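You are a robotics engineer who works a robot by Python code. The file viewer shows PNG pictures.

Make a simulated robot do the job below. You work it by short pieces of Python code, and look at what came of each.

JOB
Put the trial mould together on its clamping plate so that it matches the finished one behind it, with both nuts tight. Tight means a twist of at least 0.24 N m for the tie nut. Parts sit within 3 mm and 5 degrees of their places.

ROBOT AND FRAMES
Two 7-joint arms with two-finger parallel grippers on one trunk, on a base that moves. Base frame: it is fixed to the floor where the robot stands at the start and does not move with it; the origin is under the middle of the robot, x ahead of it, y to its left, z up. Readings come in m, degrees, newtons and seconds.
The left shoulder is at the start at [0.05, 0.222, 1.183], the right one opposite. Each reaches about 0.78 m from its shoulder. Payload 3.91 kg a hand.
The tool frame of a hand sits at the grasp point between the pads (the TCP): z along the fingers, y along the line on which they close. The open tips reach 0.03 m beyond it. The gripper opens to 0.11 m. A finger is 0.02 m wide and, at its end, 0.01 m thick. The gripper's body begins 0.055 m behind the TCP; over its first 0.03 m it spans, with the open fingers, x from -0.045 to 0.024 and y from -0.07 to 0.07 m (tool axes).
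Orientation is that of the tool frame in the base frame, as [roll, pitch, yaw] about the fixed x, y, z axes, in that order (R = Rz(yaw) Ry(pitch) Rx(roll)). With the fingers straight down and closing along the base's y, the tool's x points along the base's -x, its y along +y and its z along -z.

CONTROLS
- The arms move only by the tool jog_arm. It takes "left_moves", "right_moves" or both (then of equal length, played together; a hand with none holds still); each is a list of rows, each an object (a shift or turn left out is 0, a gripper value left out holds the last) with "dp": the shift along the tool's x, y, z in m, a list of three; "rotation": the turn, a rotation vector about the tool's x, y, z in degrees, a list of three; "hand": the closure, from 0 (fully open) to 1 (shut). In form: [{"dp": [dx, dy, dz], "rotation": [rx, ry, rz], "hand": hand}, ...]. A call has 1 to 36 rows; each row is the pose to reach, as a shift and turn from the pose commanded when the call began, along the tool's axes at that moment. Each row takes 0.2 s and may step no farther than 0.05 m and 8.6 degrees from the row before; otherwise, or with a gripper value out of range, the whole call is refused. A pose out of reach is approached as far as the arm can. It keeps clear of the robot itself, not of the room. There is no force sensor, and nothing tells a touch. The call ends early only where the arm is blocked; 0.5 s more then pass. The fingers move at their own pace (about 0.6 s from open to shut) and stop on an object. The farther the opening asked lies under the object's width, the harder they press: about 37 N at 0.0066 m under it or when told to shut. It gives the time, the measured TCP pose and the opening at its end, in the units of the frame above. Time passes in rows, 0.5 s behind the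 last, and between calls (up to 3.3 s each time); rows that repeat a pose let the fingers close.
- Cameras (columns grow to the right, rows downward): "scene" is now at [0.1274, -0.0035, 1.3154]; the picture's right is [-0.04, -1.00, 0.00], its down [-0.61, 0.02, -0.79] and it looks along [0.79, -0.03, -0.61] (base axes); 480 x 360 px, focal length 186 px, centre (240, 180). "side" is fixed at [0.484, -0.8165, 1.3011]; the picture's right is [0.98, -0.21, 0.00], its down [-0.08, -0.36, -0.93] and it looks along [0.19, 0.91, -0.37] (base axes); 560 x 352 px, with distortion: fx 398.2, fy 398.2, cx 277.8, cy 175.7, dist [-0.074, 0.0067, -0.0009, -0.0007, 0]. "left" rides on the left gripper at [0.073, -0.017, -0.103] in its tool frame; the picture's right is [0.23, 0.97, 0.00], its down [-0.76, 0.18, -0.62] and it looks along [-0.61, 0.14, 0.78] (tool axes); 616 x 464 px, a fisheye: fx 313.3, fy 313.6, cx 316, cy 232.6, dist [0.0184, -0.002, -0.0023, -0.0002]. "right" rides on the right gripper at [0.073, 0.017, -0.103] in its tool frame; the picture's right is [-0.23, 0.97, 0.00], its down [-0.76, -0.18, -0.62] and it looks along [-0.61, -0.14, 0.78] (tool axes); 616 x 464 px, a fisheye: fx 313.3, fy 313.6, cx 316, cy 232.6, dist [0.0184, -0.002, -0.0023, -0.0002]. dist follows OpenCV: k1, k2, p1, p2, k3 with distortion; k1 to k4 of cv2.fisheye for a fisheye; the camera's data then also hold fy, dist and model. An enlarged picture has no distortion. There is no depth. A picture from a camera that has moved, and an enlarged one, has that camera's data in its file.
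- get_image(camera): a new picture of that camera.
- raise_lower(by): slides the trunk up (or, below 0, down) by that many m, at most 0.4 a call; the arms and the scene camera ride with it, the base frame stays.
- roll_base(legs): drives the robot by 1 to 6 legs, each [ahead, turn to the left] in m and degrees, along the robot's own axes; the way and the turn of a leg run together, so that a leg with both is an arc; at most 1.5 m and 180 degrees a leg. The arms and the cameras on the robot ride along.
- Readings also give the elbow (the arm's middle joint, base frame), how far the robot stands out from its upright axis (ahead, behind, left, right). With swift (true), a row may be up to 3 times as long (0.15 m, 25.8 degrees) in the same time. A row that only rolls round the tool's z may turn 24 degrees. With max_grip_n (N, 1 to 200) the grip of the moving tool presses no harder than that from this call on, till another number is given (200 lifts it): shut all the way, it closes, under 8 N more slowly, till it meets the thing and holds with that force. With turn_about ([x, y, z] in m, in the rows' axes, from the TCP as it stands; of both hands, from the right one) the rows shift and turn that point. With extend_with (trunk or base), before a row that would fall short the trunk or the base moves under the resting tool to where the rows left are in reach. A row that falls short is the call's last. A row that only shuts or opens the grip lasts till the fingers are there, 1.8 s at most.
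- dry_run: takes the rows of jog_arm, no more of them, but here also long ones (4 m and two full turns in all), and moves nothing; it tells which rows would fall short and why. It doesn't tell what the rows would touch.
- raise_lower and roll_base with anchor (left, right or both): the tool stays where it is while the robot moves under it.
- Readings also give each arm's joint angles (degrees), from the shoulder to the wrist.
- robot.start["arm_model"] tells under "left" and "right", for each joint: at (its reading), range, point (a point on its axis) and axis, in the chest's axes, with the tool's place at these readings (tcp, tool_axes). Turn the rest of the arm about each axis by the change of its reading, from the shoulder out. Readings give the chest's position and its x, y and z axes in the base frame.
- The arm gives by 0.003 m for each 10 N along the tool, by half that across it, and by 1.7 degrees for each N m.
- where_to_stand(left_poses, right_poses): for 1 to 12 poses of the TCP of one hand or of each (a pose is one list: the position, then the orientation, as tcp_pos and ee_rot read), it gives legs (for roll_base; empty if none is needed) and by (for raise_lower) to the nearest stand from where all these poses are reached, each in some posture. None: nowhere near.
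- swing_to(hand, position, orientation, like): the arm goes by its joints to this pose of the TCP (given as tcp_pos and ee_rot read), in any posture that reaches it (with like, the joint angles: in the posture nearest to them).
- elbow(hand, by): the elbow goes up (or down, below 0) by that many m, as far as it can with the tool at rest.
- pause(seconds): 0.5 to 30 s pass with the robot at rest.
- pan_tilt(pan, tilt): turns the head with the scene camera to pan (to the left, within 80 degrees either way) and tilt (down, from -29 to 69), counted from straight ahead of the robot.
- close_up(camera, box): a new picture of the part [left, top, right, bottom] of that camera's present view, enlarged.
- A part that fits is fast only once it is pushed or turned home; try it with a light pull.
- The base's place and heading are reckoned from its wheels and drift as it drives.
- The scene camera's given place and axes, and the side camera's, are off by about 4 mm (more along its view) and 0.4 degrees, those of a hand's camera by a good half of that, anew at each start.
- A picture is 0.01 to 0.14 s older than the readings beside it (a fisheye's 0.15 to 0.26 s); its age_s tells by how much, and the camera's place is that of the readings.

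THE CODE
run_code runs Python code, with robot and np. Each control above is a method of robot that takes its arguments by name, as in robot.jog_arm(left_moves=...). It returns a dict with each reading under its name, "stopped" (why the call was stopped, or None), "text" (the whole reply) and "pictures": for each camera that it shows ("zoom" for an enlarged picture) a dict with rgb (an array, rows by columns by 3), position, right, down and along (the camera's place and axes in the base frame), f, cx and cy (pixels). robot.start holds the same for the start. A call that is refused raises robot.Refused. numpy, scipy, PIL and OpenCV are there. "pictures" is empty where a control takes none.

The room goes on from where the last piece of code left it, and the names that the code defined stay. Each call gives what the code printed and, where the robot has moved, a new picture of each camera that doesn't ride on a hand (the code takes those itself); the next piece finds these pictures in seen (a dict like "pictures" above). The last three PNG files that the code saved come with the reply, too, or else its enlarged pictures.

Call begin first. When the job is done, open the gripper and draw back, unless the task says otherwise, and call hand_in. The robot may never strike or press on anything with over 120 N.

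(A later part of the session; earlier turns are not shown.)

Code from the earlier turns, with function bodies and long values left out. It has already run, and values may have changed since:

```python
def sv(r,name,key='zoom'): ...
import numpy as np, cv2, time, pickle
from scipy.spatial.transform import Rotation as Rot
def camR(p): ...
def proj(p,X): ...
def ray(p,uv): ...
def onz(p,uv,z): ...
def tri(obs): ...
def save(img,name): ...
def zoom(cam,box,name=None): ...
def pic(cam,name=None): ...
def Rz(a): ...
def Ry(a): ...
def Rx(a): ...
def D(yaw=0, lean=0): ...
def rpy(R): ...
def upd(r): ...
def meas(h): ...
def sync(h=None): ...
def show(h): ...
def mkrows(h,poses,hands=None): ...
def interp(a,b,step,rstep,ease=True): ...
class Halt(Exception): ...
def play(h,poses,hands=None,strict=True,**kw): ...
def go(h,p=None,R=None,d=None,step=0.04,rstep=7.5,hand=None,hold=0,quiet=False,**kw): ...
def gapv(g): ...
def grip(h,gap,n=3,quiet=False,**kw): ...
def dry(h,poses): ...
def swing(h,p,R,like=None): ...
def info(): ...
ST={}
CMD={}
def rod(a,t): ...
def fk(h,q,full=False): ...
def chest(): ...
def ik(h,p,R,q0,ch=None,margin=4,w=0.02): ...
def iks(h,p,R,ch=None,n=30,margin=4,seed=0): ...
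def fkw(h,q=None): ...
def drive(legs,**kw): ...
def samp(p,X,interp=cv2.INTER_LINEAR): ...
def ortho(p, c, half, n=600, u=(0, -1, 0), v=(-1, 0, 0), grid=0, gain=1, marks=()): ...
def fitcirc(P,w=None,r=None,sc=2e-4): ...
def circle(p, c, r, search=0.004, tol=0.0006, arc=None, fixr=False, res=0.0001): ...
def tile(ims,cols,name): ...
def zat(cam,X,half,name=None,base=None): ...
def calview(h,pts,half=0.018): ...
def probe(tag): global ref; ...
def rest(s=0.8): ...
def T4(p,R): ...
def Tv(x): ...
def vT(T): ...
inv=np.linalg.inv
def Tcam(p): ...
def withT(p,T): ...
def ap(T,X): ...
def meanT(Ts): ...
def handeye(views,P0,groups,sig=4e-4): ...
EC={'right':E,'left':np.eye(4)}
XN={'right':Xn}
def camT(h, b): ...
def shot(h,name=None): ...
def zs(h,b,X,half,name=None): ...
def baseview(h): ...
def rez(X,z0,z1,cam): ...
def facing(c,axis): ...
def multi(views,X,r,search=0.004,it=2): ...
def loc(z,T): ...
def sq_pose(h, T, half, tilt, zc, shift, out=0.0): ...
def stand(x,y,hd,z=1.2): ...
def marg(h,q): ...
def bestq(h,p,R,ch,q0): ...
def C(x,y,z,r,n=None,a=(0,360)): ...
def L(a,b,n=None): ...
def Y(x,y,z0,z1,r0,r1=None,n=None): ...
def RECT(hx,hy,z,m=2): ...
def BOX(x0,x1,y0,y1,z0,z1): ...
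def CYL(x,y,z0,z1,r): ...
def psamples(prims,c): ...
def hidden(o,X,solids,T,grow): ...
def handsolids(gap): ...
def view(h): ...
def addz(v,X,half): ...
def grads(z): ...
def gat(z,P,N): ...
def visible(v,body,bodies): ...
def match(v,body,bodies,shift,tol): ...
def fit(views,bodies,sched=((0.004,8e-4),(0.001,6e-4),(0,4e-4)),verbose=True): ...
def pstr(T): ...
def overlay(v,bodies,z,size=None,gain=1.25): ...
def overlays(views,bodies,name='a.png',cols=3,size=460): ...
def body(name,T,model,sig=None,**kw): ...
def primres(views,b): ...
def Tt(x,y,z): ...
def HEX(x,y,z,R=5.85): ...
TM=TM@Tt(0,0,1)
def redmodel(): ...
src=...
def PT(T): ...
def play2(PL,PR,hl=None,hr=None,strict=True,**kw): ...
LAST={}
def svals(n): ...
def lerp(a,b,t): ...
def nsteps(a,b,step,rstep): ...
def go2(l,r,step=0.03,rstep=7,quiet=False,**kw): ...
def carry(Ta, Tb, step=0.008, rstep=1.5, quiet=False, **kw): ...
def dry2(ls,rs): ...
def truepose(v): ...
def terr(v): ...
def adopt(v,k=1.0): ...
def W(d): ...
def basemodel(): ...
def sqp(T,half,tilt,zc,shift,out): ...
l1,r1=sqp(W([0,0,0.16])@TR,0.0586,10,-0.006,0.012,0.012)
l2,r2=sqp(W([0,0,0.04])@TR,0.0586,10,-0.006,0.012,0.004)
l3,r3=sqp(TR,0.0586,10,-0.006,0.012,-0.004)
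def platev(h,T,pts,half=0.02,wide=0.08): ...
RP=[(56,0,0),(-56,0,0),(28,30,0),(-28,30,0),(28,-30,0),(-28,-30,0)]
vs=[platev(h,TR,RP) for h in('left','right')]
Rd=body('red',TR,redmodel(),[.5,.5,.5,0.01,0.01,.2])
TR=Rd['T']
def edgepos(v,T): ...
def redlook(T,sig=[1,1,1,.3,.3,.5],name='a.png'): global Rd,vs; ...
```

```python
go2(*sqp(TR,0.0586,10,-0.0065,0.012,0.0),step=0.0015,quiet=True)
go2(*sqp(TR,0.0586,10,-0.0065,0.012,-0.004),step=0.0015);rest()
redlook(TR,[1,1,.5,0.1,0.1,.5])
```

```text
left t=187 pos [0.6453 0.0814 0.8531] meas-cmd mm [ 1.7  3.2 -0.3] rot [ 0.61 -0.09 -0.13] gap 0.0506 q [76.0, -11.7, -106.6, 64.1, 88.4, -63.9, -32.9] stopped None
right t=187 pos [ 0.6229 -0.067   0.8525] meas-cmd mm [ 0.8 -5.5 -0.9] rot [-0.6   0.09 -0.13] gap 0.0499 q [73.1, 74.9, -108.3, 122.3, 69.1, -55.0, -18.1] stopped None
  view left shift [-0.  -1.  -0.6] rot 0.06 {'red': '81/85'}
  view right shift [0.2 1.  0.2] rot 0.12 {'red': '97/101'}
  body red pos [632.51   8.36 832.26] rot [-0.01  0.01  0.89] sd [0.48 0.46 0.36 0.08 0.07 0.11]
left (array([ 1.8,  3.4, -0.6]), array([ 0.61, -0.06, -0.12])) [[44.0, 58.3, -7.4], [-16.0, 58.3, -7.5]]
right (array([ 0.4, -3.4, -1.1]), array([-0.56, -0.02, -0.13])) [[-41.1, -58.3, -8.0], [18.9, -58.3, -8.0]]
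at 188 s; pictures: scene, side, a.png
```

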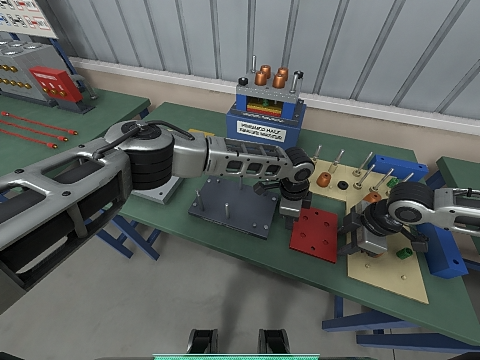

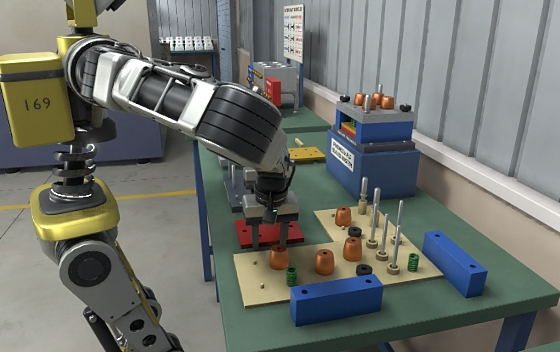

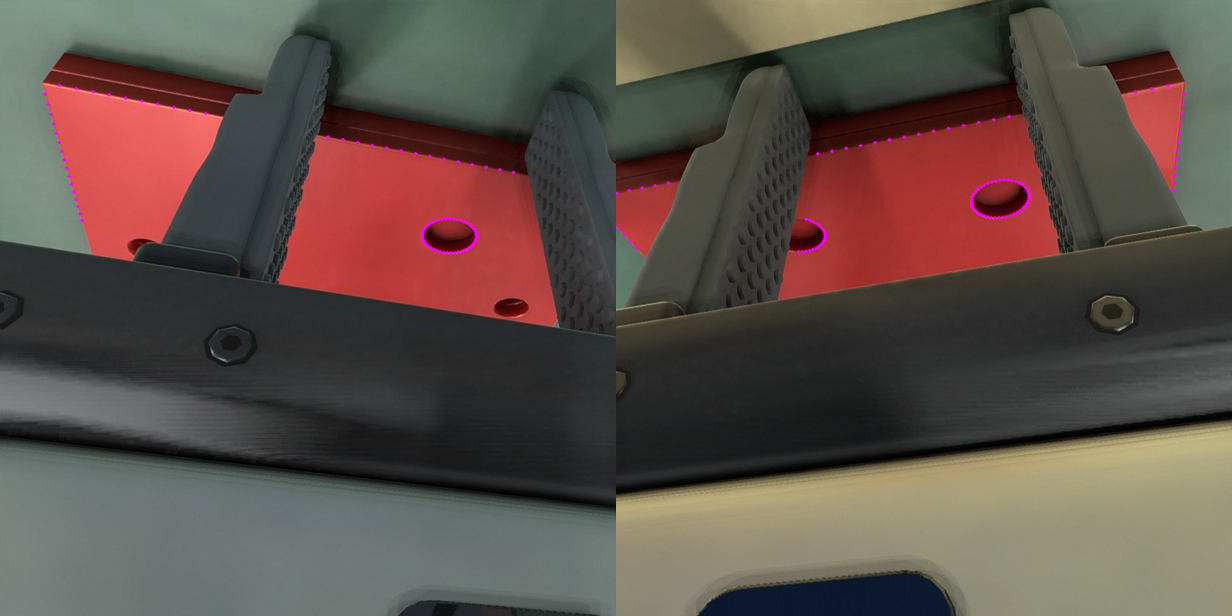

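```python
TO=Rd['T'].copy()
def lift(dz,step=0.004,**kw):
    global TO
    Tn=W([0,0,dz])@TO;carry(TO,Tn,step=step,**kw);TO=Tn
lift(0.008,0.002);rest(2)
redlook(TO,[2,2,4,1,1,1])
z=zoom('side',[225,195,319,255],'b.png')
```

```text
left t=190 pos [0.644  0.0783 0.8612] meas-cmd mm [ 0.4  0.1 -0.2] rot [ 0.21 -0.1  -0.23] gap 0.0506 q [76.7, -11.4, -105.9, 65.4, 88.6, -64.3, -32.0] stopped None
right t=190 pos [ 0.6232 -0.0616  0.8608] meas-cmd mm [ 1.1 -0.1 -0.6] rot [-0.09 -0.1   0.13] gap 0.0499 q [73.9, 75.3, -107.6, 123.3, 70.0, -55.8, -18.2] stopped None
  view left shift [-0.1  0.7  0.2] rot 0.14 {'red': '43/103'}
  view right shift [ 0.  -0.4 -0. ] rot 0.13 {'red': '55/99'}
  body red pos [633.29   5.63 835.52] rot [-0.75 -0.49  1.29] sd [0.53 0.51 0.52 0.17 0.11 0.12]
left (array([-0.1,  1.9,  0.2]), array([ 0.04, -0.17, -0.29])) [[41.8, 59.0, -1.3], [-18.2, 59.5, -0.9]]
right (array([ 0.5, -0.8, -0.8]), array([-0.01,  0.03,  0.2 ])) [[-42.2, -52.5, -3.1], [17.8, -52.6, -3.7]]
at 192 s; pictures: scene, side, a.png, b.png
```

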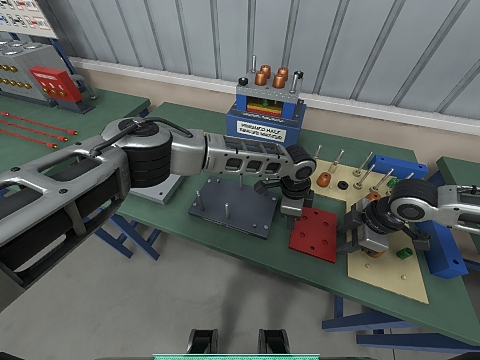

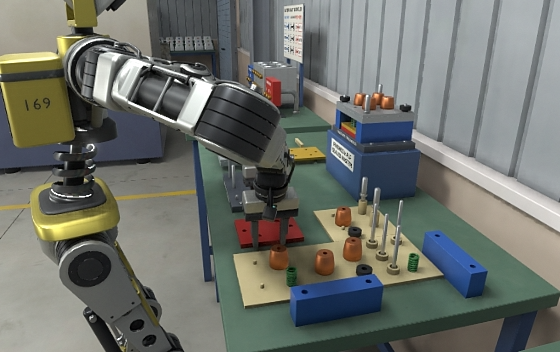

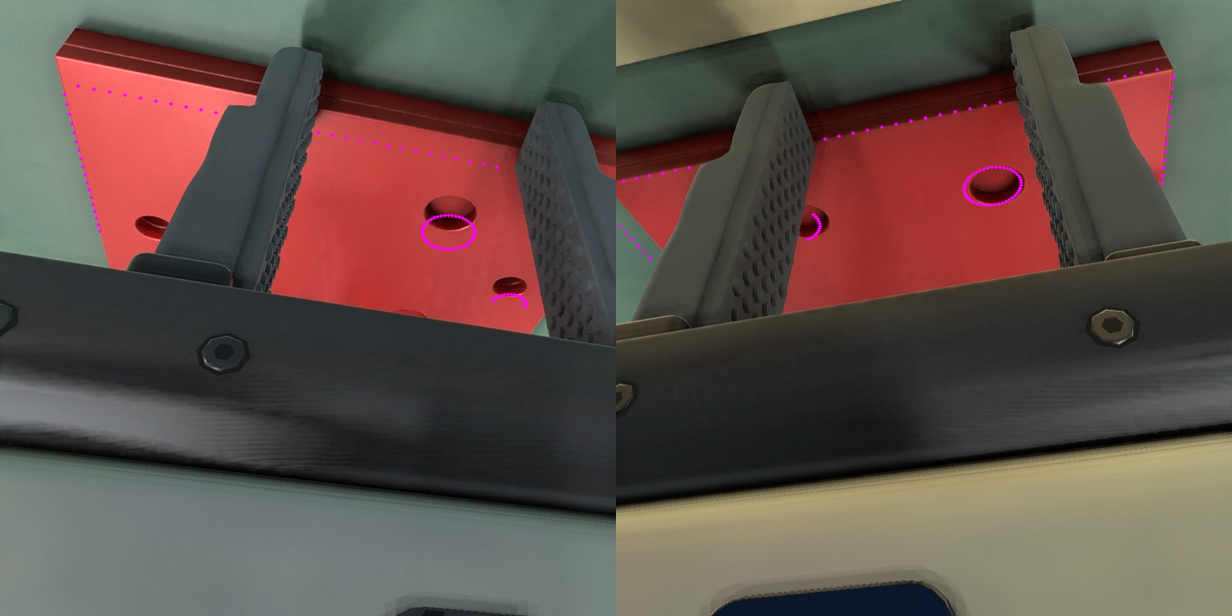

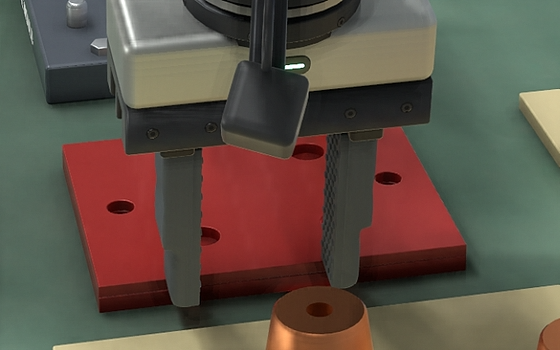

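```python
go2(*sqp(W([0,0,0.011])@TR,0.0586,10,-0.0065,0.012,0.003),step=0.004,quiet=True);rest()
redlook(TR,[2,2,.5,0.01,0.01,1],None);TR=Rd['T']
go2(*sqp(TR,0.0586,10,-0.0065,0.012,0.003),step=0.004,quiet=True)
go2(*sqp(TR,0.0586,10,-0.0065,0.012,-0.007),step=0.0015);rest()
redlook(TR,[1,1,.5,0.1,0.1,.5],None);TO=Rd['T'].copy()
lift(0.003,0.0015);rest(0.5)
redlook(W([0,0,-0.0015])@TO,[2,2,3,1,1,1],'a.png')
```

```text
view left shift [-0.1 -0.5 -0.3] rot 0.06 {'red': '127/134'}
  view right shift [ 0.1  0.3 -0.2] rot 0.17 {'red': '97/100'}
  body red pos [632.93  10.27 832.3 ] rot [-0.01  0.    0.99] sd [0.52 0.49 0.36 0.01 0.01 0.1 ]
left (array([ 0.6, -0.2,  0.4]), array([ 0.09, -0.15, -0.11])) [[42.5, 59.6, 4.7], [-17.5, 59.6, 4.6]]
right (array([ 1. , -1.1,  0.2]), array([ 0.16, -0.12,  0.06])) [[-41.0, -64.6, 4.4], [19.0, -64.5, 4.6]]
left t=197 pos [0.6449 0.0823 0.8537] meas-cmd mm [1.1 5.2 0.1] rot [ 1.2   0.02 -0.29] gap 0.0506 q [75.8, -11.6, -106.2, 64.2, 87.7, -64.7, -32.7] stopped None
right t=197 pos [ 0.6212 -0.0635  0.8512] meas-cmd mm [-0.9 -6.9 -2.4] rot [-1.2   0.28 -0.24] gap 0.0499 q [72.5, 74.1, -107.6, 122.3, 68.8, -56.0, -17.1] stopped None
  view left shift [ 0.2 -0.3 -0.6] rot 0.07 {'red': '80/85'}
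  view right shift [0.  0.4 0.4] rot 0.11 {'red': '96/101'}
  body red pos [632.41  10.23 832.41] rot [0.01 0.   0.66] sd [0.48 0.46 0.36 0.08 0.07 0.11]
left (array([ 1.1,  6. , -0.6]), array([ 1.17, -0.01, -0.18])) [[43.4, 58.3, -7.5], [-16.6, 58.2, -7.5]]
right (array([-0.4, -6.1, -1.6]), array([-1.17,  0.15, -0.28])) [[-41.6, -58.3, -8.4], [18.4, -58.2, -8.6]]
left t=199 pos [0.6455 0.083  0.8549] meas-cmd mm [ 1.7  5.9 -1.7] rot [ 1.31 -0.08 -0.27] gap 0.0506 q [76.0, -11.6, -106.1, 64.5, 87.6, -65.0, -32.6] stopped None
right t=199 pos [ 0.6211 -0.0642  0.8536] meas-cmd mm [-1.  -7.6 -3. ] rot [-1.4   0.37 -0.32] gap 0.0499 q [72.8, 74.3, -107.4, 122.6, 69.1, -56.6, -17.0] stopped None
  view left shift [-0.3 -0.6 -0.5] rot 0.06 {'red': '84/86'}
  view right shift [0.3 0.6 0.6] rot 0.14 {'red': '96/100'}
  body red pos [632.34  10.44 831.88] rot [0.08 0.03 0.59] sd [0.53 0.51 0.52 0.14 0.11 0.11]
left (array([ 0.8,  6.1, -2.1]), array([ 1.32, -0.05, -0.29])) [[43.0, 58.3, -5.6], [-17.0, 58.2, -5.7]]
right (array([-0.6, -5.8, -2.5]), array([-1.19,  0.27, -0.36])) [[-41.8, -58.3, -5.6], [18.2, -58.2, -5.9]]
at 200 s; pictures: scene, side, a.png
```

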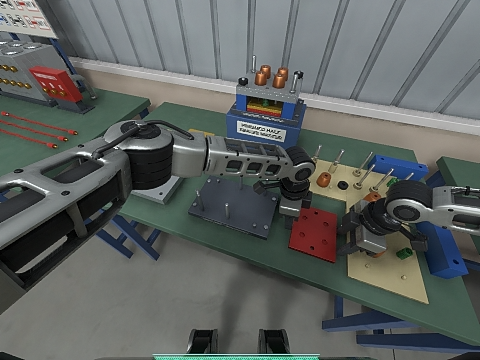

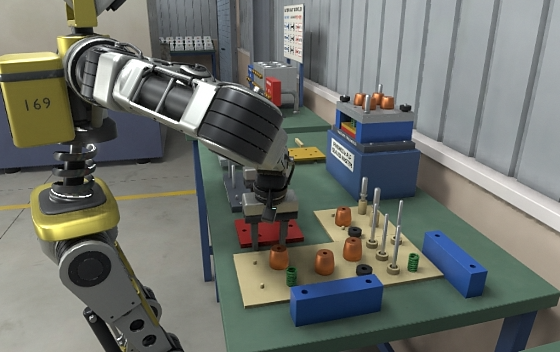

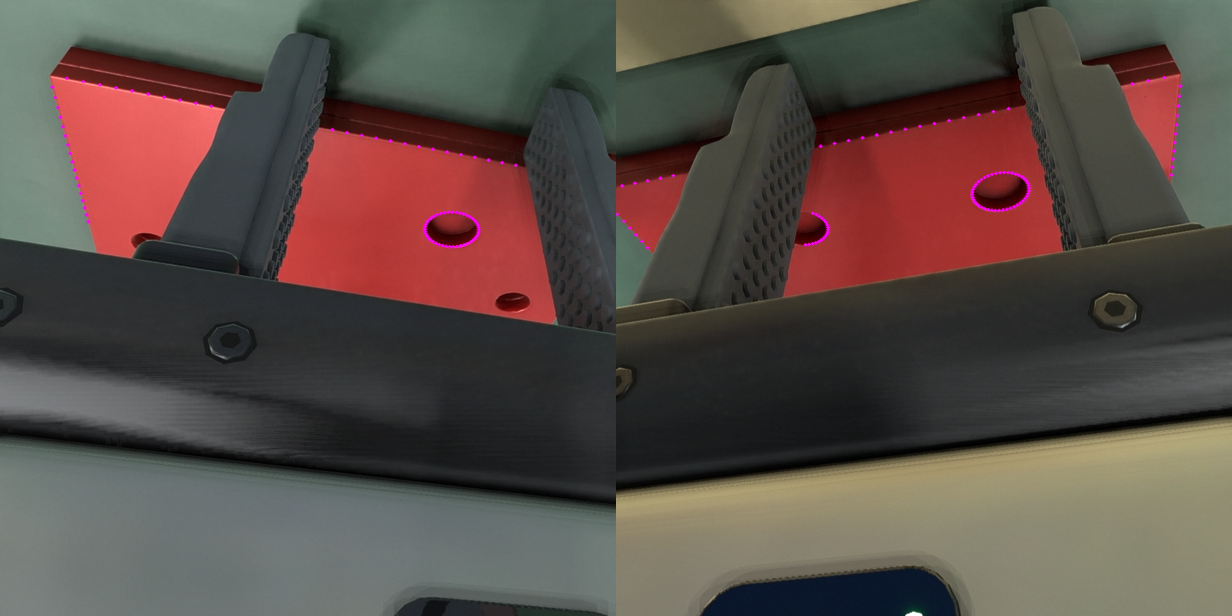

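```python
rest(4);redlook(TR,[2,2,.3,.05,.05,1],None)
Tn=W([0.008,0,0])@TO;carry(TO,Tn,step=0.002);TO=Tn;rest()
redlook(W([0.005,0,0])@TR,[4,2,.3,.05,.05,1],'a.png')
```

```text
view left shift [-0.2 -0.5 -0.4] rot 0.12 {'red': '79/86'}
  view right shift [0.3 0.5 0.9] rot 0.16 {'red': '98/100'}
  body red pos [632.41  10.34 832.19] rot [0.01 0.01 0.55] sd [0.53 0.5  0.26 0.05 0.05 0.11]
left (array([ 0.8,  6.1, -1.9]), array([ 1.24, -0.08, -0.27])) [[43.0, 58.4, -5.6], [-17.0, 58.2, -5.7]]
right (array([-0.6, -5.9, -2.1]), array([-1.19,  0.25, -0.37])) [[-41.8, -58.3, -5.7], [18.2, -58.2, -5.9]]
left t=205 pos [0.6532 0.0832 0.8561] meas-cmd mm [ 1.4  6.1 -0.5] rot [ 1.31 -0.08 -0.27] gap 0.0501 q [75.6, -12.5, -105.5, 61.7, 88.2, -65.4, -34.6] stopped None
right t=205 pos [ 0.6294 -0.0641  0.8552] meas-cmd mm [-0.7 -7.5 -1.4] rot [-1.1   0.28 -0.34] gap 0.0499 q [73.0, 74.1, -106.9, 121.2, 70.6, -56.4, -18.7] stopped None
  view left shift [ 1.3  2.7 -1.3] rot 0.19 {'red': '90/95'}
  view right shift [-1.2 -3.2  5.7] rot 0.20 {'red': '51/108'}
  body red pos [635.15  13.66 831.5 ] rot [ 0.03 -0.    0.76] sd [0.55 0.5  0.26 0.05 0.05 0.11]
left (array([ 3. ,  9.4, -2. ]), array([ 1.43, -0.12, -0.19])) [[50.7, 58.2, -5.0], [-9.3, 58.2, -5.1]]
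right (array([-2. , -9.3,  5.3]), array([-0.88,  0.11, -0.22])) [[-38.2, -64.8, 2.5], [21.8, -64.8, 2.4]]
at 206 s; pictures: scene, side, a.png
```

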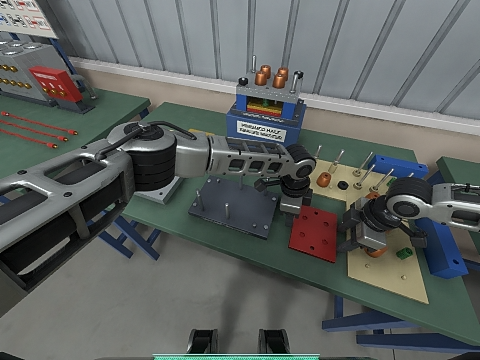

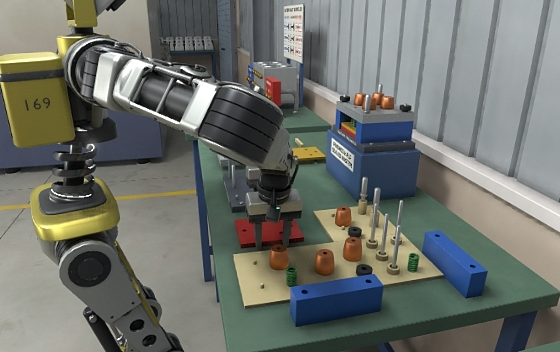

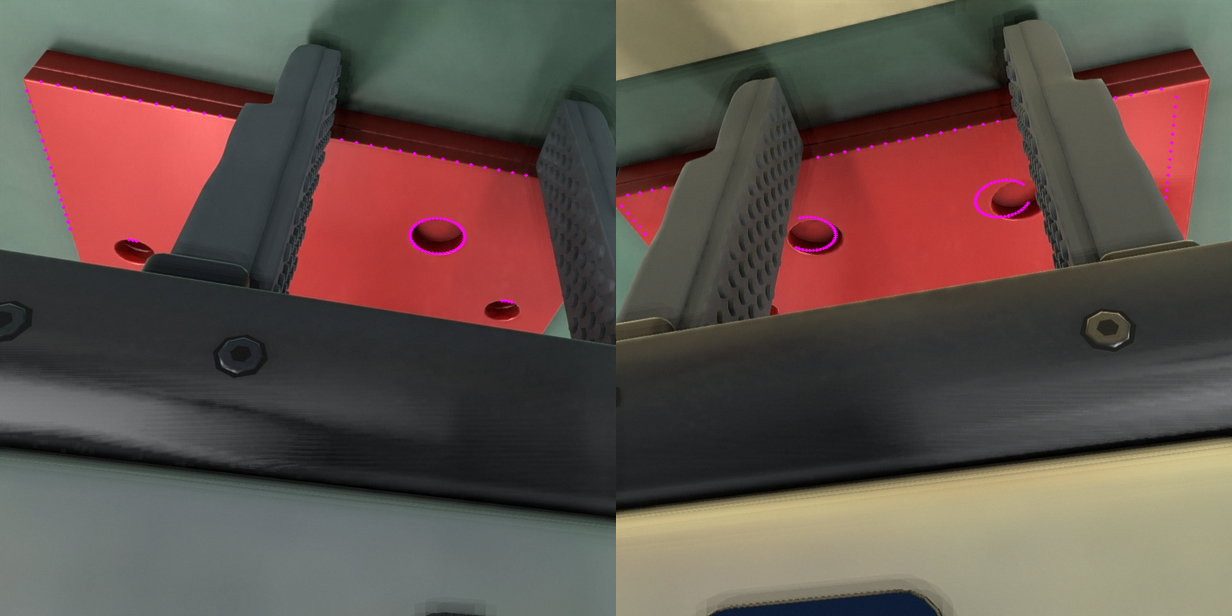

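```python
T_=W([0.008,0,0.003])@TR
go2(*sqp(T_,0.0586,10,-0.0065,0.012,0.004),step=0.002,quiet=True)
go2(*sqp(W([0,0,0.04])@T_,0.0586,10,-0.0065,0.012,0.004),step=0.015,quiet=True);rest()
redlook(TR,[2,2,.3,.05,.05,1],None);TR=Rd['T']
v=vs[1];z=addz(v,[0.60,-0.07,0.825],0.06)
zl=loc(withT(z,v['T']),TR)
tile([ortho(zl,[-0.04,-0.08,-0.007],0.04,n=600,grid=0.01),z['rgb']],2,'a.png')
go2(*sqp(W([0,0,0.2])@T_,0.0586,10,-0.0065,0.012,0.04),step=0.03)
```

```text
view left shift [-0.1 -0.3 -0.3] rot 0.11 {'red': '226/248'}
  view right shift [ 0.1  0.3 -0.4] rot 0.20 {'red': '189/192'}
  body red pos [632.72  10.57 832.43] rot [-0.02 -0.01  0.75] sd [0.51 0.49 0.26 0.04 0.04 0.08]
left (array([ 0.7, -0.7,  0.6]), array([ 0.01, -0.13, -0.1 ])) [[50.7, 61.6, 37.0], [-9.3, 61.4, 36.9]]
right (array([-0.8,  0.5,  0.4]), array([ 0.05,  0.16, -0.05])) [[-34.4, -62.6, 36.8], [25.6, -62.4, 36.7]]
left t=213 pos [0.6535 0.1254 1.0557] meas-cmd mm [ 2.5  1.3 -0.9] rot [ 0.11 -0.1  -0.07] gap 0.0505 q [97.4, -1.1, -91.5, 77.4, 102.7, -81.4, -31.7] stopped None
right t=213 pos [ 0.6291 -0.107   1.0554] meas-cmd mm [-1.8 -3.4 -1.2] rot [-0.19 -0.   -0.19] gap 0.0499 q [92.7, 90.8, -83.6, 130.4, 100.9, -88.4, -30.0] stopped None
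at 213 s; pictures: scene, side, a.png
```

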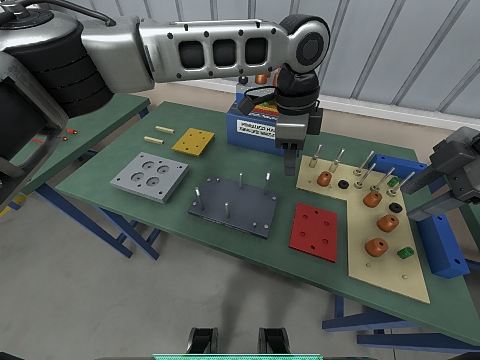

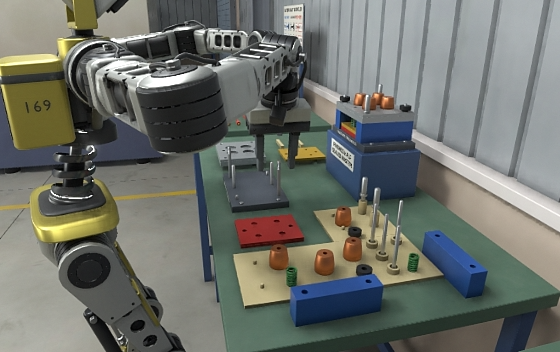

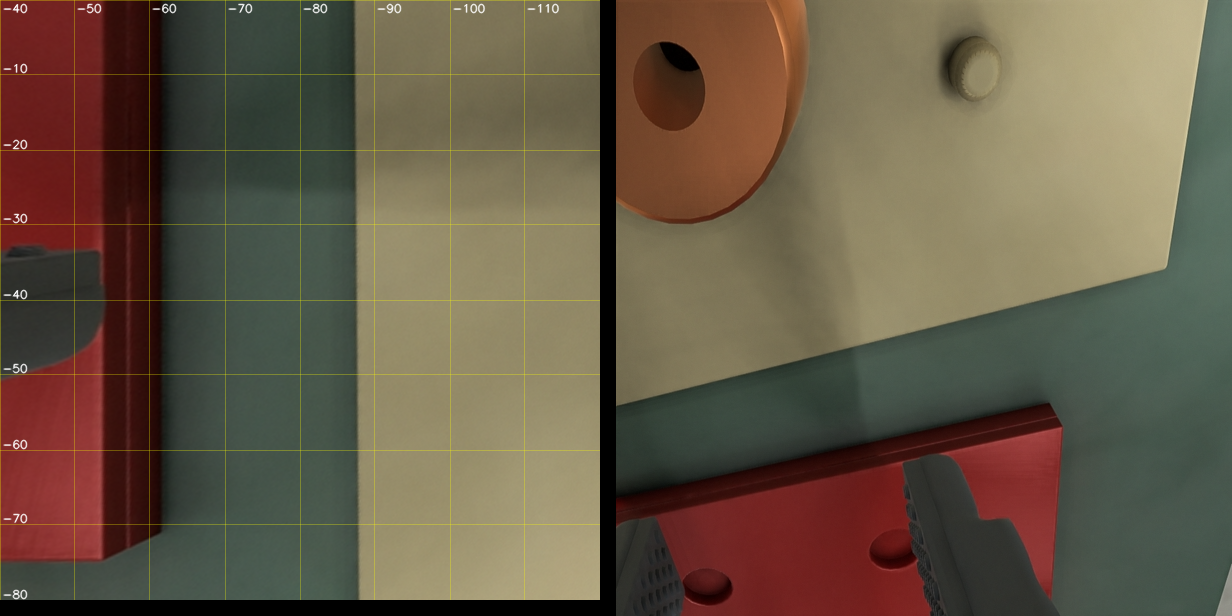

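```python
drive([[0,-20.5]])
def cn_pose(h,T,hx,hy,g,tilt,zc,out,sx=1):
    # hand h straddles the corner s*(sx*hx,hy) of frame T; out>0: stands off along the line between the hands
    s=1 if h=='left' else -1;u=s*np.array([sx,1,0])/np.sqrt(2);m=s*np.array([sx*hx,hy,0])-u*g/2
    R=D(np.degrees(np.arctan2(u[1],u[0]))-180,tilt);edge=m+m/np.linalg.norm(m)*out+[0,0,zc]
    return ap(T,edge-R@np.array([-0.010,0,0.030])),T[:3,:3]@R
def cnp(T,out,hx=0.0725,hy=0.0586,g=0.055,tilt=5,zc=-0.008,sx=1): return [cn_pose(h,T,hx,hy,g,tilt,zc,out,sx) for h in('left','right')]
seq=[cnp(W([0,0,0.2])@TR,0.03),cnp(W([0,0,0.06])@TR,0.01),cnp(TR,-0.005),cnp(W([0,0,0.14])@TR,-0.005),cnp(TM@Tt(0,0,135),-0.005),cnp(TM@Tt(0,0,12),-0.005)]
print(dry2([s[0] for s in seq],[s[1] for s in seq]))
```

```text
{'robot x, y, heading': [0.2244, 0.0841, 0.1], 'chest position': [0.2275, 0.0844, 1.2024], 'trunk travel left (down, up)': [-0.445, 0.037], 'stands out': [0.479, 0.293, 0.293, 0.582], 'head pan, tilt': [0.1, 50.1], 'left_elbow': [0.5752, 0.2839, 1.2397], 'right_elbow': [0.2955, -0.439, 1.2049]}
every row is in reach
at 215 s; pictures: scene, side
```

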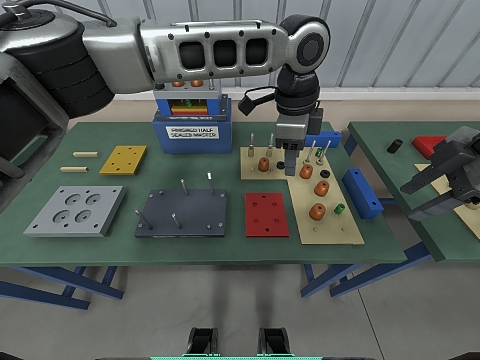

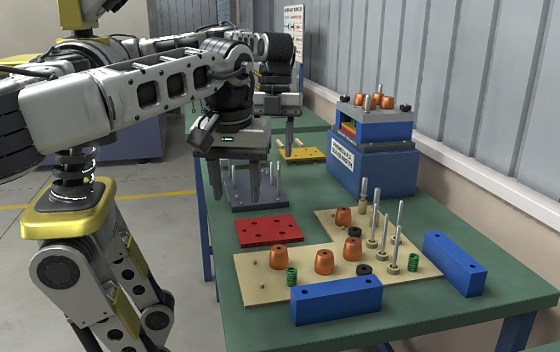

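```python
go2(*seq[0],hl=gapv(0.055),hr=gapv(0.055),quiet=True);go2(*seq[1]);rest()
vs=[platev(h,TR,RP,wide=0.1) for h in('left','right')]
Rd=body('red',TR,redmodel(),[10,10,.5,0.01,0.01,2]);fit(vs,[Rd],sched=((0.012,1e-3),(0.004,8e-4),(0.001,6e-4),(0,4e-4)))
for v in vs: print(v['h'],terr(v))
tile([v['b']['rgb'] for v in vs]+[overlay(v,[Rd],v['zs'][-1])[:464] for v in vs],2,'a.png')
```

```text
left t=219 pos [0.7022 0.066  0.9133] meas-cmd mm [ 0.2  0.5 -0.1] rot [ 0.02  0.01 -0.35] gap 0.0555 q [84.1, 6.6, -100.0, 70.3, 92.9, -76.4, -71.4] stopped None
right t=219 pos [ 0.5641 -0.044   0.9127] meas-cmd mm [ 0.7  0.3 -0.8] rot [-0.05  0.08 -0.15] gap 0.0552 q [80.0, 45.4, -99.8, 126.0, 71.2, -76.7, 37.7] stopped None
  view left shift [-0.5 -0.2 -0.2] rot 0.05 {'red': '182/205'}
  view right shift [0.5 0.3 0.8] rot 0.07 {'red': '188/225'}
  body red pos [631.77   8.25 832.11] rot [-0.02 -0.01  0.43] sd [0.51 0.51 0.36 0.01 0.01 0.08]
left (array([-1. ,  1.9,  0. ]), array([-0.01,  0.02, -0.3 ]))
right (array([ 1.2,  1.8, -0.1]), array([ 0.05,  0.03, -0.12]))
at 220 s; pictures: scene, side, a.png
```

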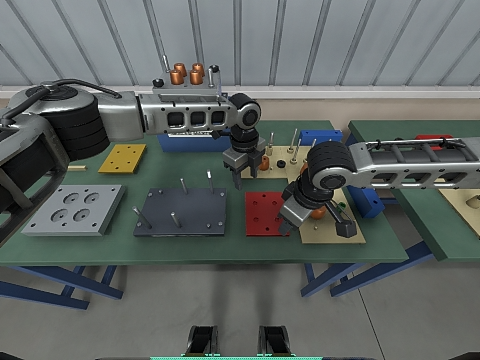

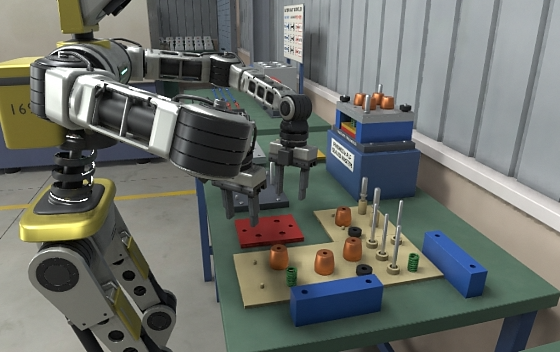

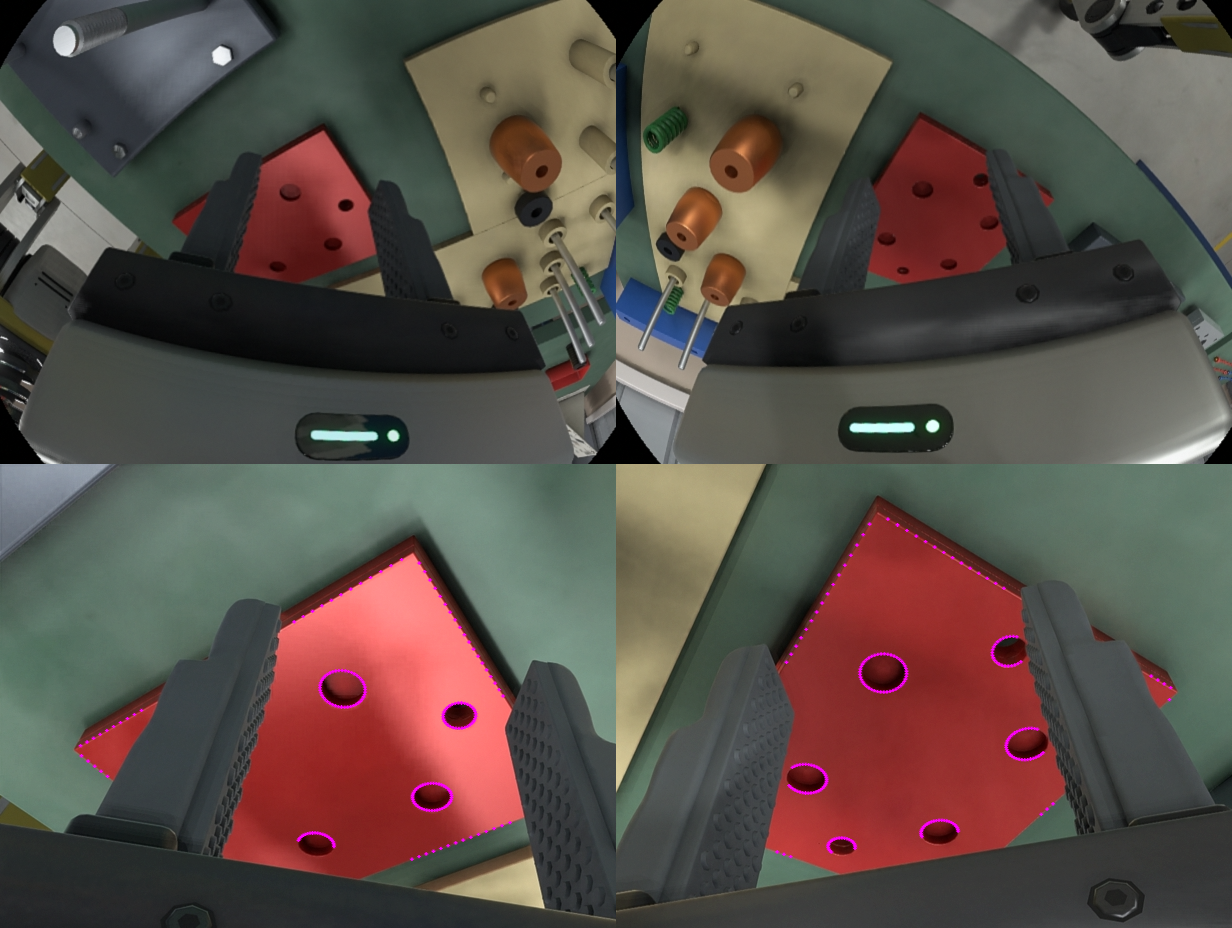

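```python
dT=Rd['T']@inv(TR);dT[2]=[0,0,1,0];dT[:2,2]=0;TM=dT@TM;TR=Rd['T']
for v in vs: adopt(v,0.7)
def edgepos(v,T):
    g=v['hands'][v['h']][1]/2
    return np.round(ap(inv(T)@truepose(v),[[-0.01,g,0.03],[-0.01,-g,0.03]])*1e3,1).tolist()
go2(*cnp(W([0,0,0.014])@TR,0.006),step=0.015,quiet=True)
go2(*cnp(TR,0.006),step=0.005,quiet=True);rest()
redlook(TR,[.5,.5,.5,0.01,0.01,.2],None)
go2(*cnp(TR,-0.005),step=0.0015);rest()
redlook(TR,[1,1,.5,0.1,0.1,.5]);TO=Rd['T'].copy()
```

```text
view left shift [-0.4 -0.1 -0. ] rot 0.05 {'red': '100/103'}
  view right shift [ 0.5  0.5 -0.1] rot 0.08 {'red': '77/86'}
  body red pos [631.7    8.06 832.19] rot [-0.02 -0.01  0.3 ] sd [0.36 0.36 0.37 0.01 0.01 0.09]
left (array([ 1.1, -1.2,  0.2]), array([ 0.04, -0.01, -0.06])) [[78.6, 22.3, -7.9], [39.3, 61.5, -7.9]]
right (array([ 1.3,  1. , -0.8]), array([0.03, 0.08, 0.35])) [[-76.2, -22.2, -8.9], [-36.9, -60.9, -8.9]]
left t=226 pos [0.6946 0.0546 0.8531] meas-cmd mm [ 5.3  0.8 -0. ] rot [ 0.46 -0.84  0.39] gap 0.0567 q [77.9, 3.0, -103.3, 65.5, 88.4, -70.9, -70.9] stopped None
right t=226 pos [ 0.5718 -0.0387  0.8524] meas-cmd mm [-2.4 -1.4 -0.7] rot [-0.48  0.78  0.28] gap 0.0553 q [72.6, 41.8, -103.2, 118.1, 63.7, -71.5, 36.2] stopped None
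  view left shift [-1.5 -0.5  0.4] rot 0.13 {'red': '97/101'}
  view right shift [ 1.4  1.  -2.2] rot 0.11 {'red': '52/84'}
  body red pos [631.91   7.22 833.06] rot [-0.05  0.04 -0.57] sd [0.47 0.46 0.37 0.09 0.09 0.1 ]
left (array([3.4, 1.1, 0.7]), array([ 0.55, -0.55,  0.46])) [[72.6, 19.8, -8.3], [31.4, 59.0, -8.4]]
right (array([-1.3, -0.5, -2.8]), array([-0.56,  0.71,  0.26])) [[-70.2, -17.6, -12.0], [-30.3, -55.8, -12.1]]
at 227 s; pictures: scene, side, a.png
```

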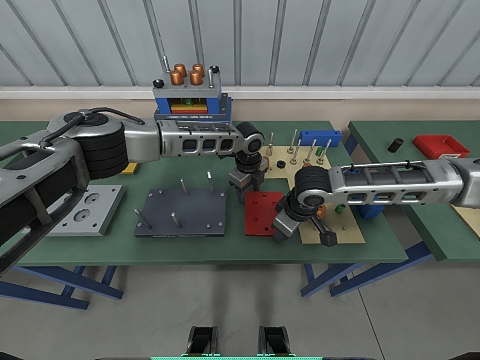

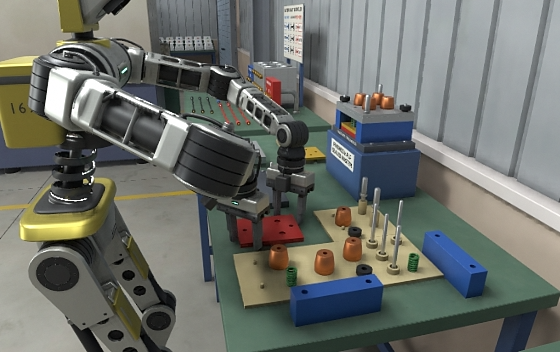

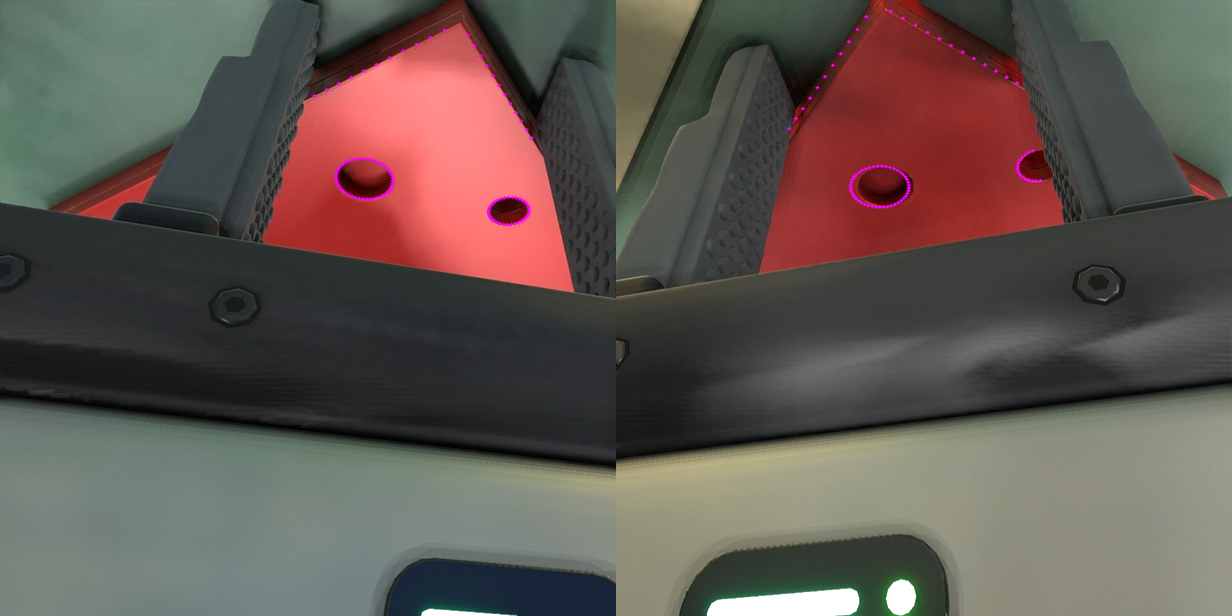

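```python
s=open('h6.py').read().replace("sorted(v['zs'],key=lambda z:-z['f'])","sorted(v['zs'],key=lambda z:z['f']*(1 if shift>0.002 else -1))");open('h6.py','w').write(s);exec(s)
def redmodel():
    P=[C(s*56,0,0,5.6) for s in(1,-1)]+[C(a*28,b*30,0,7.55) for a in(1,-1) for b in(1,-1)]+RECT(72.5,58.6,0)+RECT(72.5,58.6,-12)
    return P,[BOX(-72.5,72.5,-58.6,58.6,-12,0)]
def boxz(v,box): z=withT(zoom(v['h'],box),Tcam(v['b']));v['zs'].append(z);return z
def redlook(T,sig=[1,1,1,.3,.3,.5],name='a.png'):
    global vs,Rd
    vs=[platev(h,T,RP+[(62,48,0),(-62,-48,0)],half=0.022,wide=0) for h in('left','right')]
    for v in vs: boxz(v,[195,70,435,310])
    Rd=body('red',T,redmodel(),sig);fit(vs,[Rd],sched=((0.007,1e-3),(0.003,8e-4),(0.001,6e-4),(0,4e-4)))
    for v in vs: print(v['h'],terr(v),edgepos(v,Rd['T']))
    if name: tile([overlay(v,[Rd],v['zs'][-1]) for v in vs],2,name)
redlook(TR,[2,2,.5,0.1,0.1,1],None);TO=Rd['T'].copy()
lift(0.005,0.0015);rest(0.8)
redlook(W([0,0,-0.0025])@TO,[2,2,3,1,1,1],'a.png')
```

```text
view left shift [-0.5  0.3 -0.3] rot 0.21 {'red': '115/124'}
  view right shift [ 0.4 -0.3  0.1] rot 0.24 {'red': '90/100'}
  body red pos [632.48   8.5  832.17] rot [ 0.07 -0.18 -0.88] sd [0.51 0.5  0.37 0.08 0.08 0.1 ]
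left (array([4.2, 2. , 0. ]), array([ 0.58, -0.54,  0.27])) [[72.6, 19.8, -8.5], [31.2, 58.9, -8.4]]
right (array([-2.6, -1.7, -0.6]), array([-0.64,  0.84,  0.39])) [[-72.1, -20.6, -8.6], [-31.8, -58.6, -8.8]]
left t=229 pos [0.6924 0.0549 0.8572] meas-cmd mm [ 3.1  1.1 -0.9] rot [ 0.53 -0.62  0.47] gap 0.0553 q [78.3, 3.4, -103.0, 66.4, 88.5, -71.2, -70.3] stopped None
right t=229 pos [ 0.5703 -0.0417  0.855 ] meas-cmd mm [-3.9 -4.4 -3.1] rot [-0.48  0.92  0.59] gap 0.0553 q [72.9, 42.1, -102.9, 118.7, 64.2, -72.0, 36.0] stopped None
  view left shift [-0.4 -0.5  0.2] rot 0.10 {'red': '107/119'}
  view right shift [ 0.5  0.6 -0.3] rot 0.09 {'red': '92/99'}
  body red pos [631.81   7.62 835.65] rot [ 0.69 -1.05 -0.42] sd [0.51 0.51 0.53 0.15 0.15 0.1 ]
left (array([ 3.4,  1.7, -0.2]), array([ 0.47, -0.56,  0.56])) [[72.1, 20.2, -8.5], [32.0, 58.4, -8.3]]
right (array([-3. , -3.1, -2.9]), array([-0.55,  0.86,  0.64])) [[-72.2, -20.7, -8.0], [-32.1, -58.8, -8.5]]
at 230 s; pictures: scene, side, a.png
```

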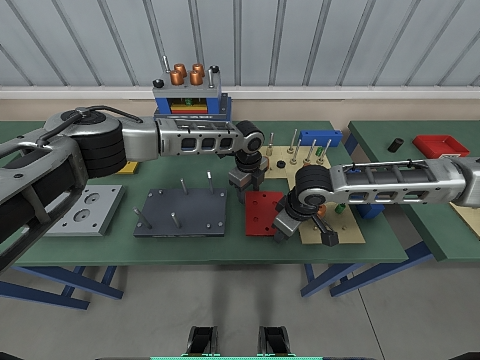

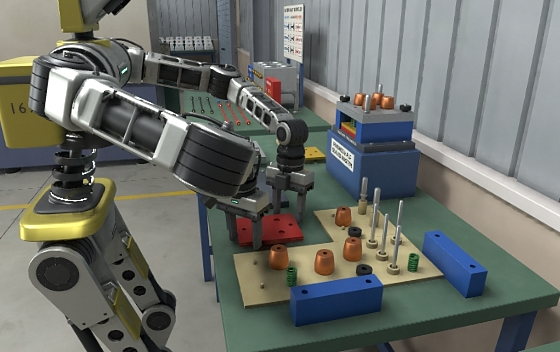

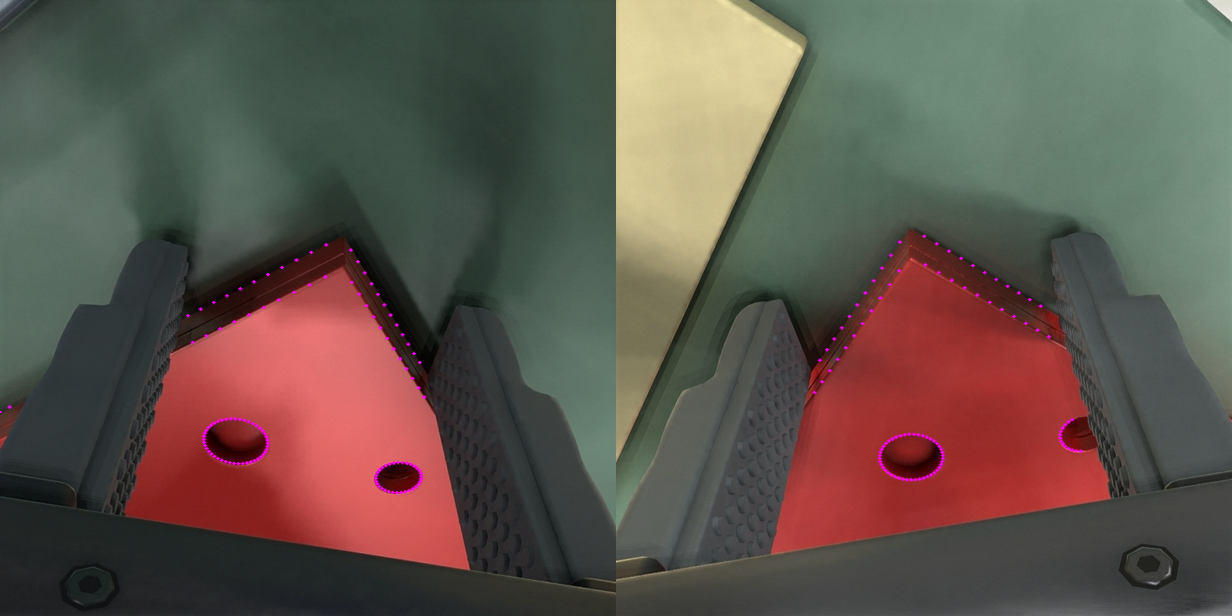

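```python
TO=Rd['T'].copy()
lift(0.012,0.003);rest(4)
redlook(TO,[2,2,2,1,1,1],'a.png');TO=Rd['T'].copy()
```

```text
left t=231 pos [0.6935 0.0552 0.8691] meas-cmd mm [ 4.2  1.4 -1. ] rot [ 0.39 -0.62  0.68] gap 0.0557 q [79.3, 3.8, -102.2, 67.4, 89.0, -72.4, -69.8] stopped None
right t=231 pos [ 0.571  -0.0416  0.867 ] meas-cmd mm [-3.2 -4.3 -3.1] rot [-0.41  0.85  0.59] gap 0.0556 q [74.1, 42.7, -102.0, 119.8, 65.7, -73.2, 35.9] stopped None
  view left shift [-0.6 -0.9  0.5] rot 0.10 {'red': '108/119'}
  view right shift [ 0.5  0.9 -0.4] rot 0.08 {'red': '98/105'}
  body red pos [632.27   7.71 847.34] rot [ 0.76 -1.17 -0.47] sd [0.51 0.51 0.52 0.14 0.14 0.1 ]
left (array([ 3.7,  1.6, -0.6]), array([ 0.38, -0.51,  0.69])) [[72.1, 20.0, -8.7], [31.6, 58.2, -8.5]]
right (array([-2.6, -3. , -3.3]), array([-0.42,  0.74,  0.64])) [[-72.3, -20.6, -7.8], [-32.0, -58.8, -8.3]]
at 235 s; pictures: scene, side, a.png
```

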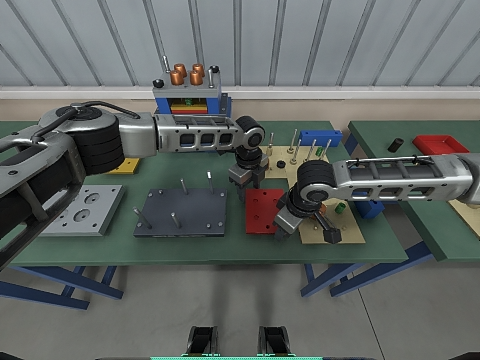

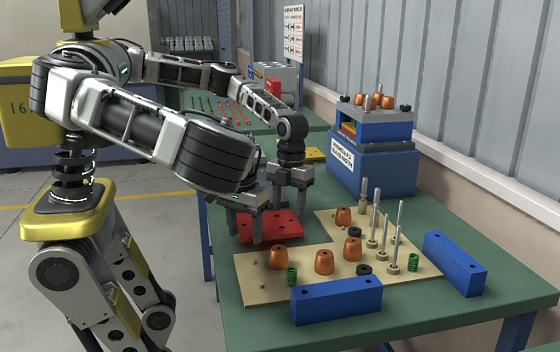

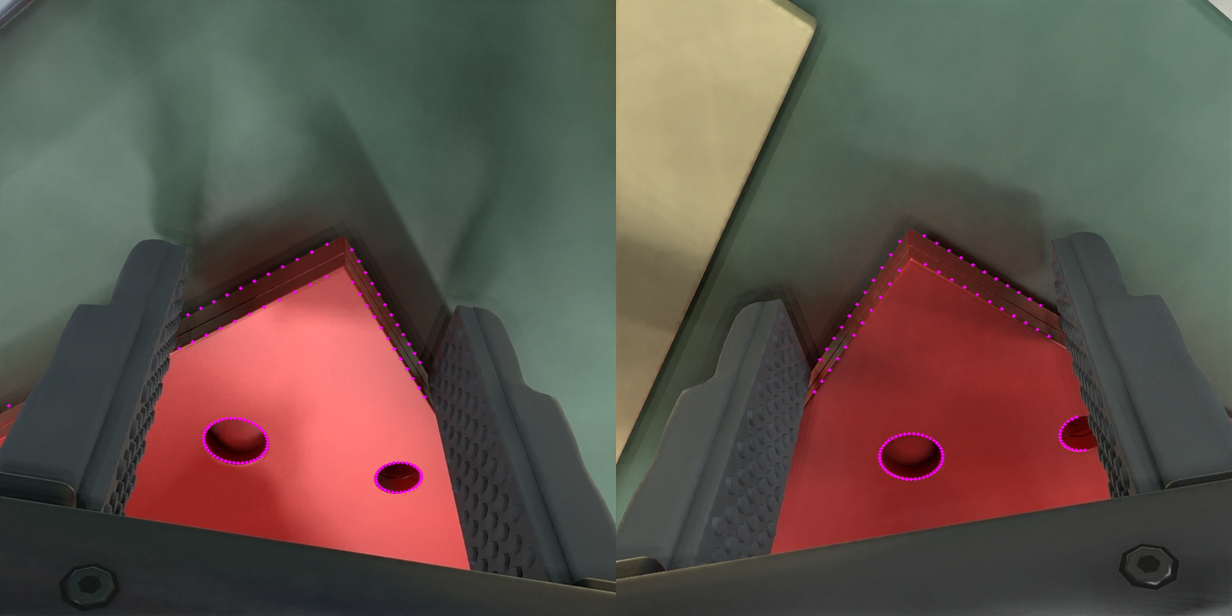

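```python
def moveto(Tn,step=0.008,**kw):
    global TO
    carry(TO,Tn,step=step,**kw);TO=Tn.copy()
moveto(T4([0.632,0.008,0.972],TM[:3,:3]));rest()
redlook(TO,[2,2,2,1,1,1],None);TO=Rd['T'].copy()
ok=all(abs(e[2]+8.3)<1.5 for v in vs for e in edgepos(v,Rd['T']));print(ok)
if ok:
    moveto(TM@Tt(0,0,134));rest()
    tile([pic('left')['rgb'],pic('right')['rgb']],2,'a.png')
```

```text
left t=240 pos [0.6929 0.0585 0.9913] meas-cmd mm [ 4.5  2.8 -1.7] rot [ 0.71 -0.51  0.4 ] gap 0.0557 q [90.3, 7.4, -95.1, 74.7, 96.8, -83.3, -66.3] stopped None
right t=240 pos [ 0.571  -0.0416  0.9938] meas-cmd mm [-4.4 -3.6 -2.8] rot [-0.18  0.73  0.19] gap 0.0556 q [88.5, 44.5, -92.7, 126.0, 85.7, -84.8, 34.8] stopped None
  view left shift [-0.4 -0.5  0.2] rot 0.17 {'red': '113/124'}
  view right shift [ 0.4  0.4 -0.2] rot 0.18 {'red': '97/101'}
  body red pos [631.55   8.82 971.84] rot [-0.45  1.05  0.89] sd [0.51 0.51 0.52 0.14 0.15 0.1 ]
left (array([ 3.6,  2.7, -1.1]), array([ 0.76, -0.39,  0.43])) [[72.4, 20.3, -7.6], [32.1, 58.8, -7.5]]
right (array([-3.5, -2.3, -1.9]), array([-0.25,  0.48,  0.19])) [[-72.3, -20.2, -7.8], [-32.3, -58.8, -7.8]]
True
left t=248 pos [0.695  0.2977 0.9936] meas-cmd mm [ 5.7  2.  -1.3] rot [ 0.43 -0.74  0.31] gap 0.056 q [88.7, 46.4, -92.1, 94.7, 93.3, -86.2, -85.2] stopped None
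right t=248 pos [0.5727 0.1995 0.994 ] meas-cmd mm [-3.5 -2.6 -1.6] rot [-0.62  1.07  0.19] gap 0.056 q [86.4, -3.5, -90.4, 92.0, 83.9, -87.6, 48.8] stopped None
at 248 s; pictures: scene, side, a.png
```

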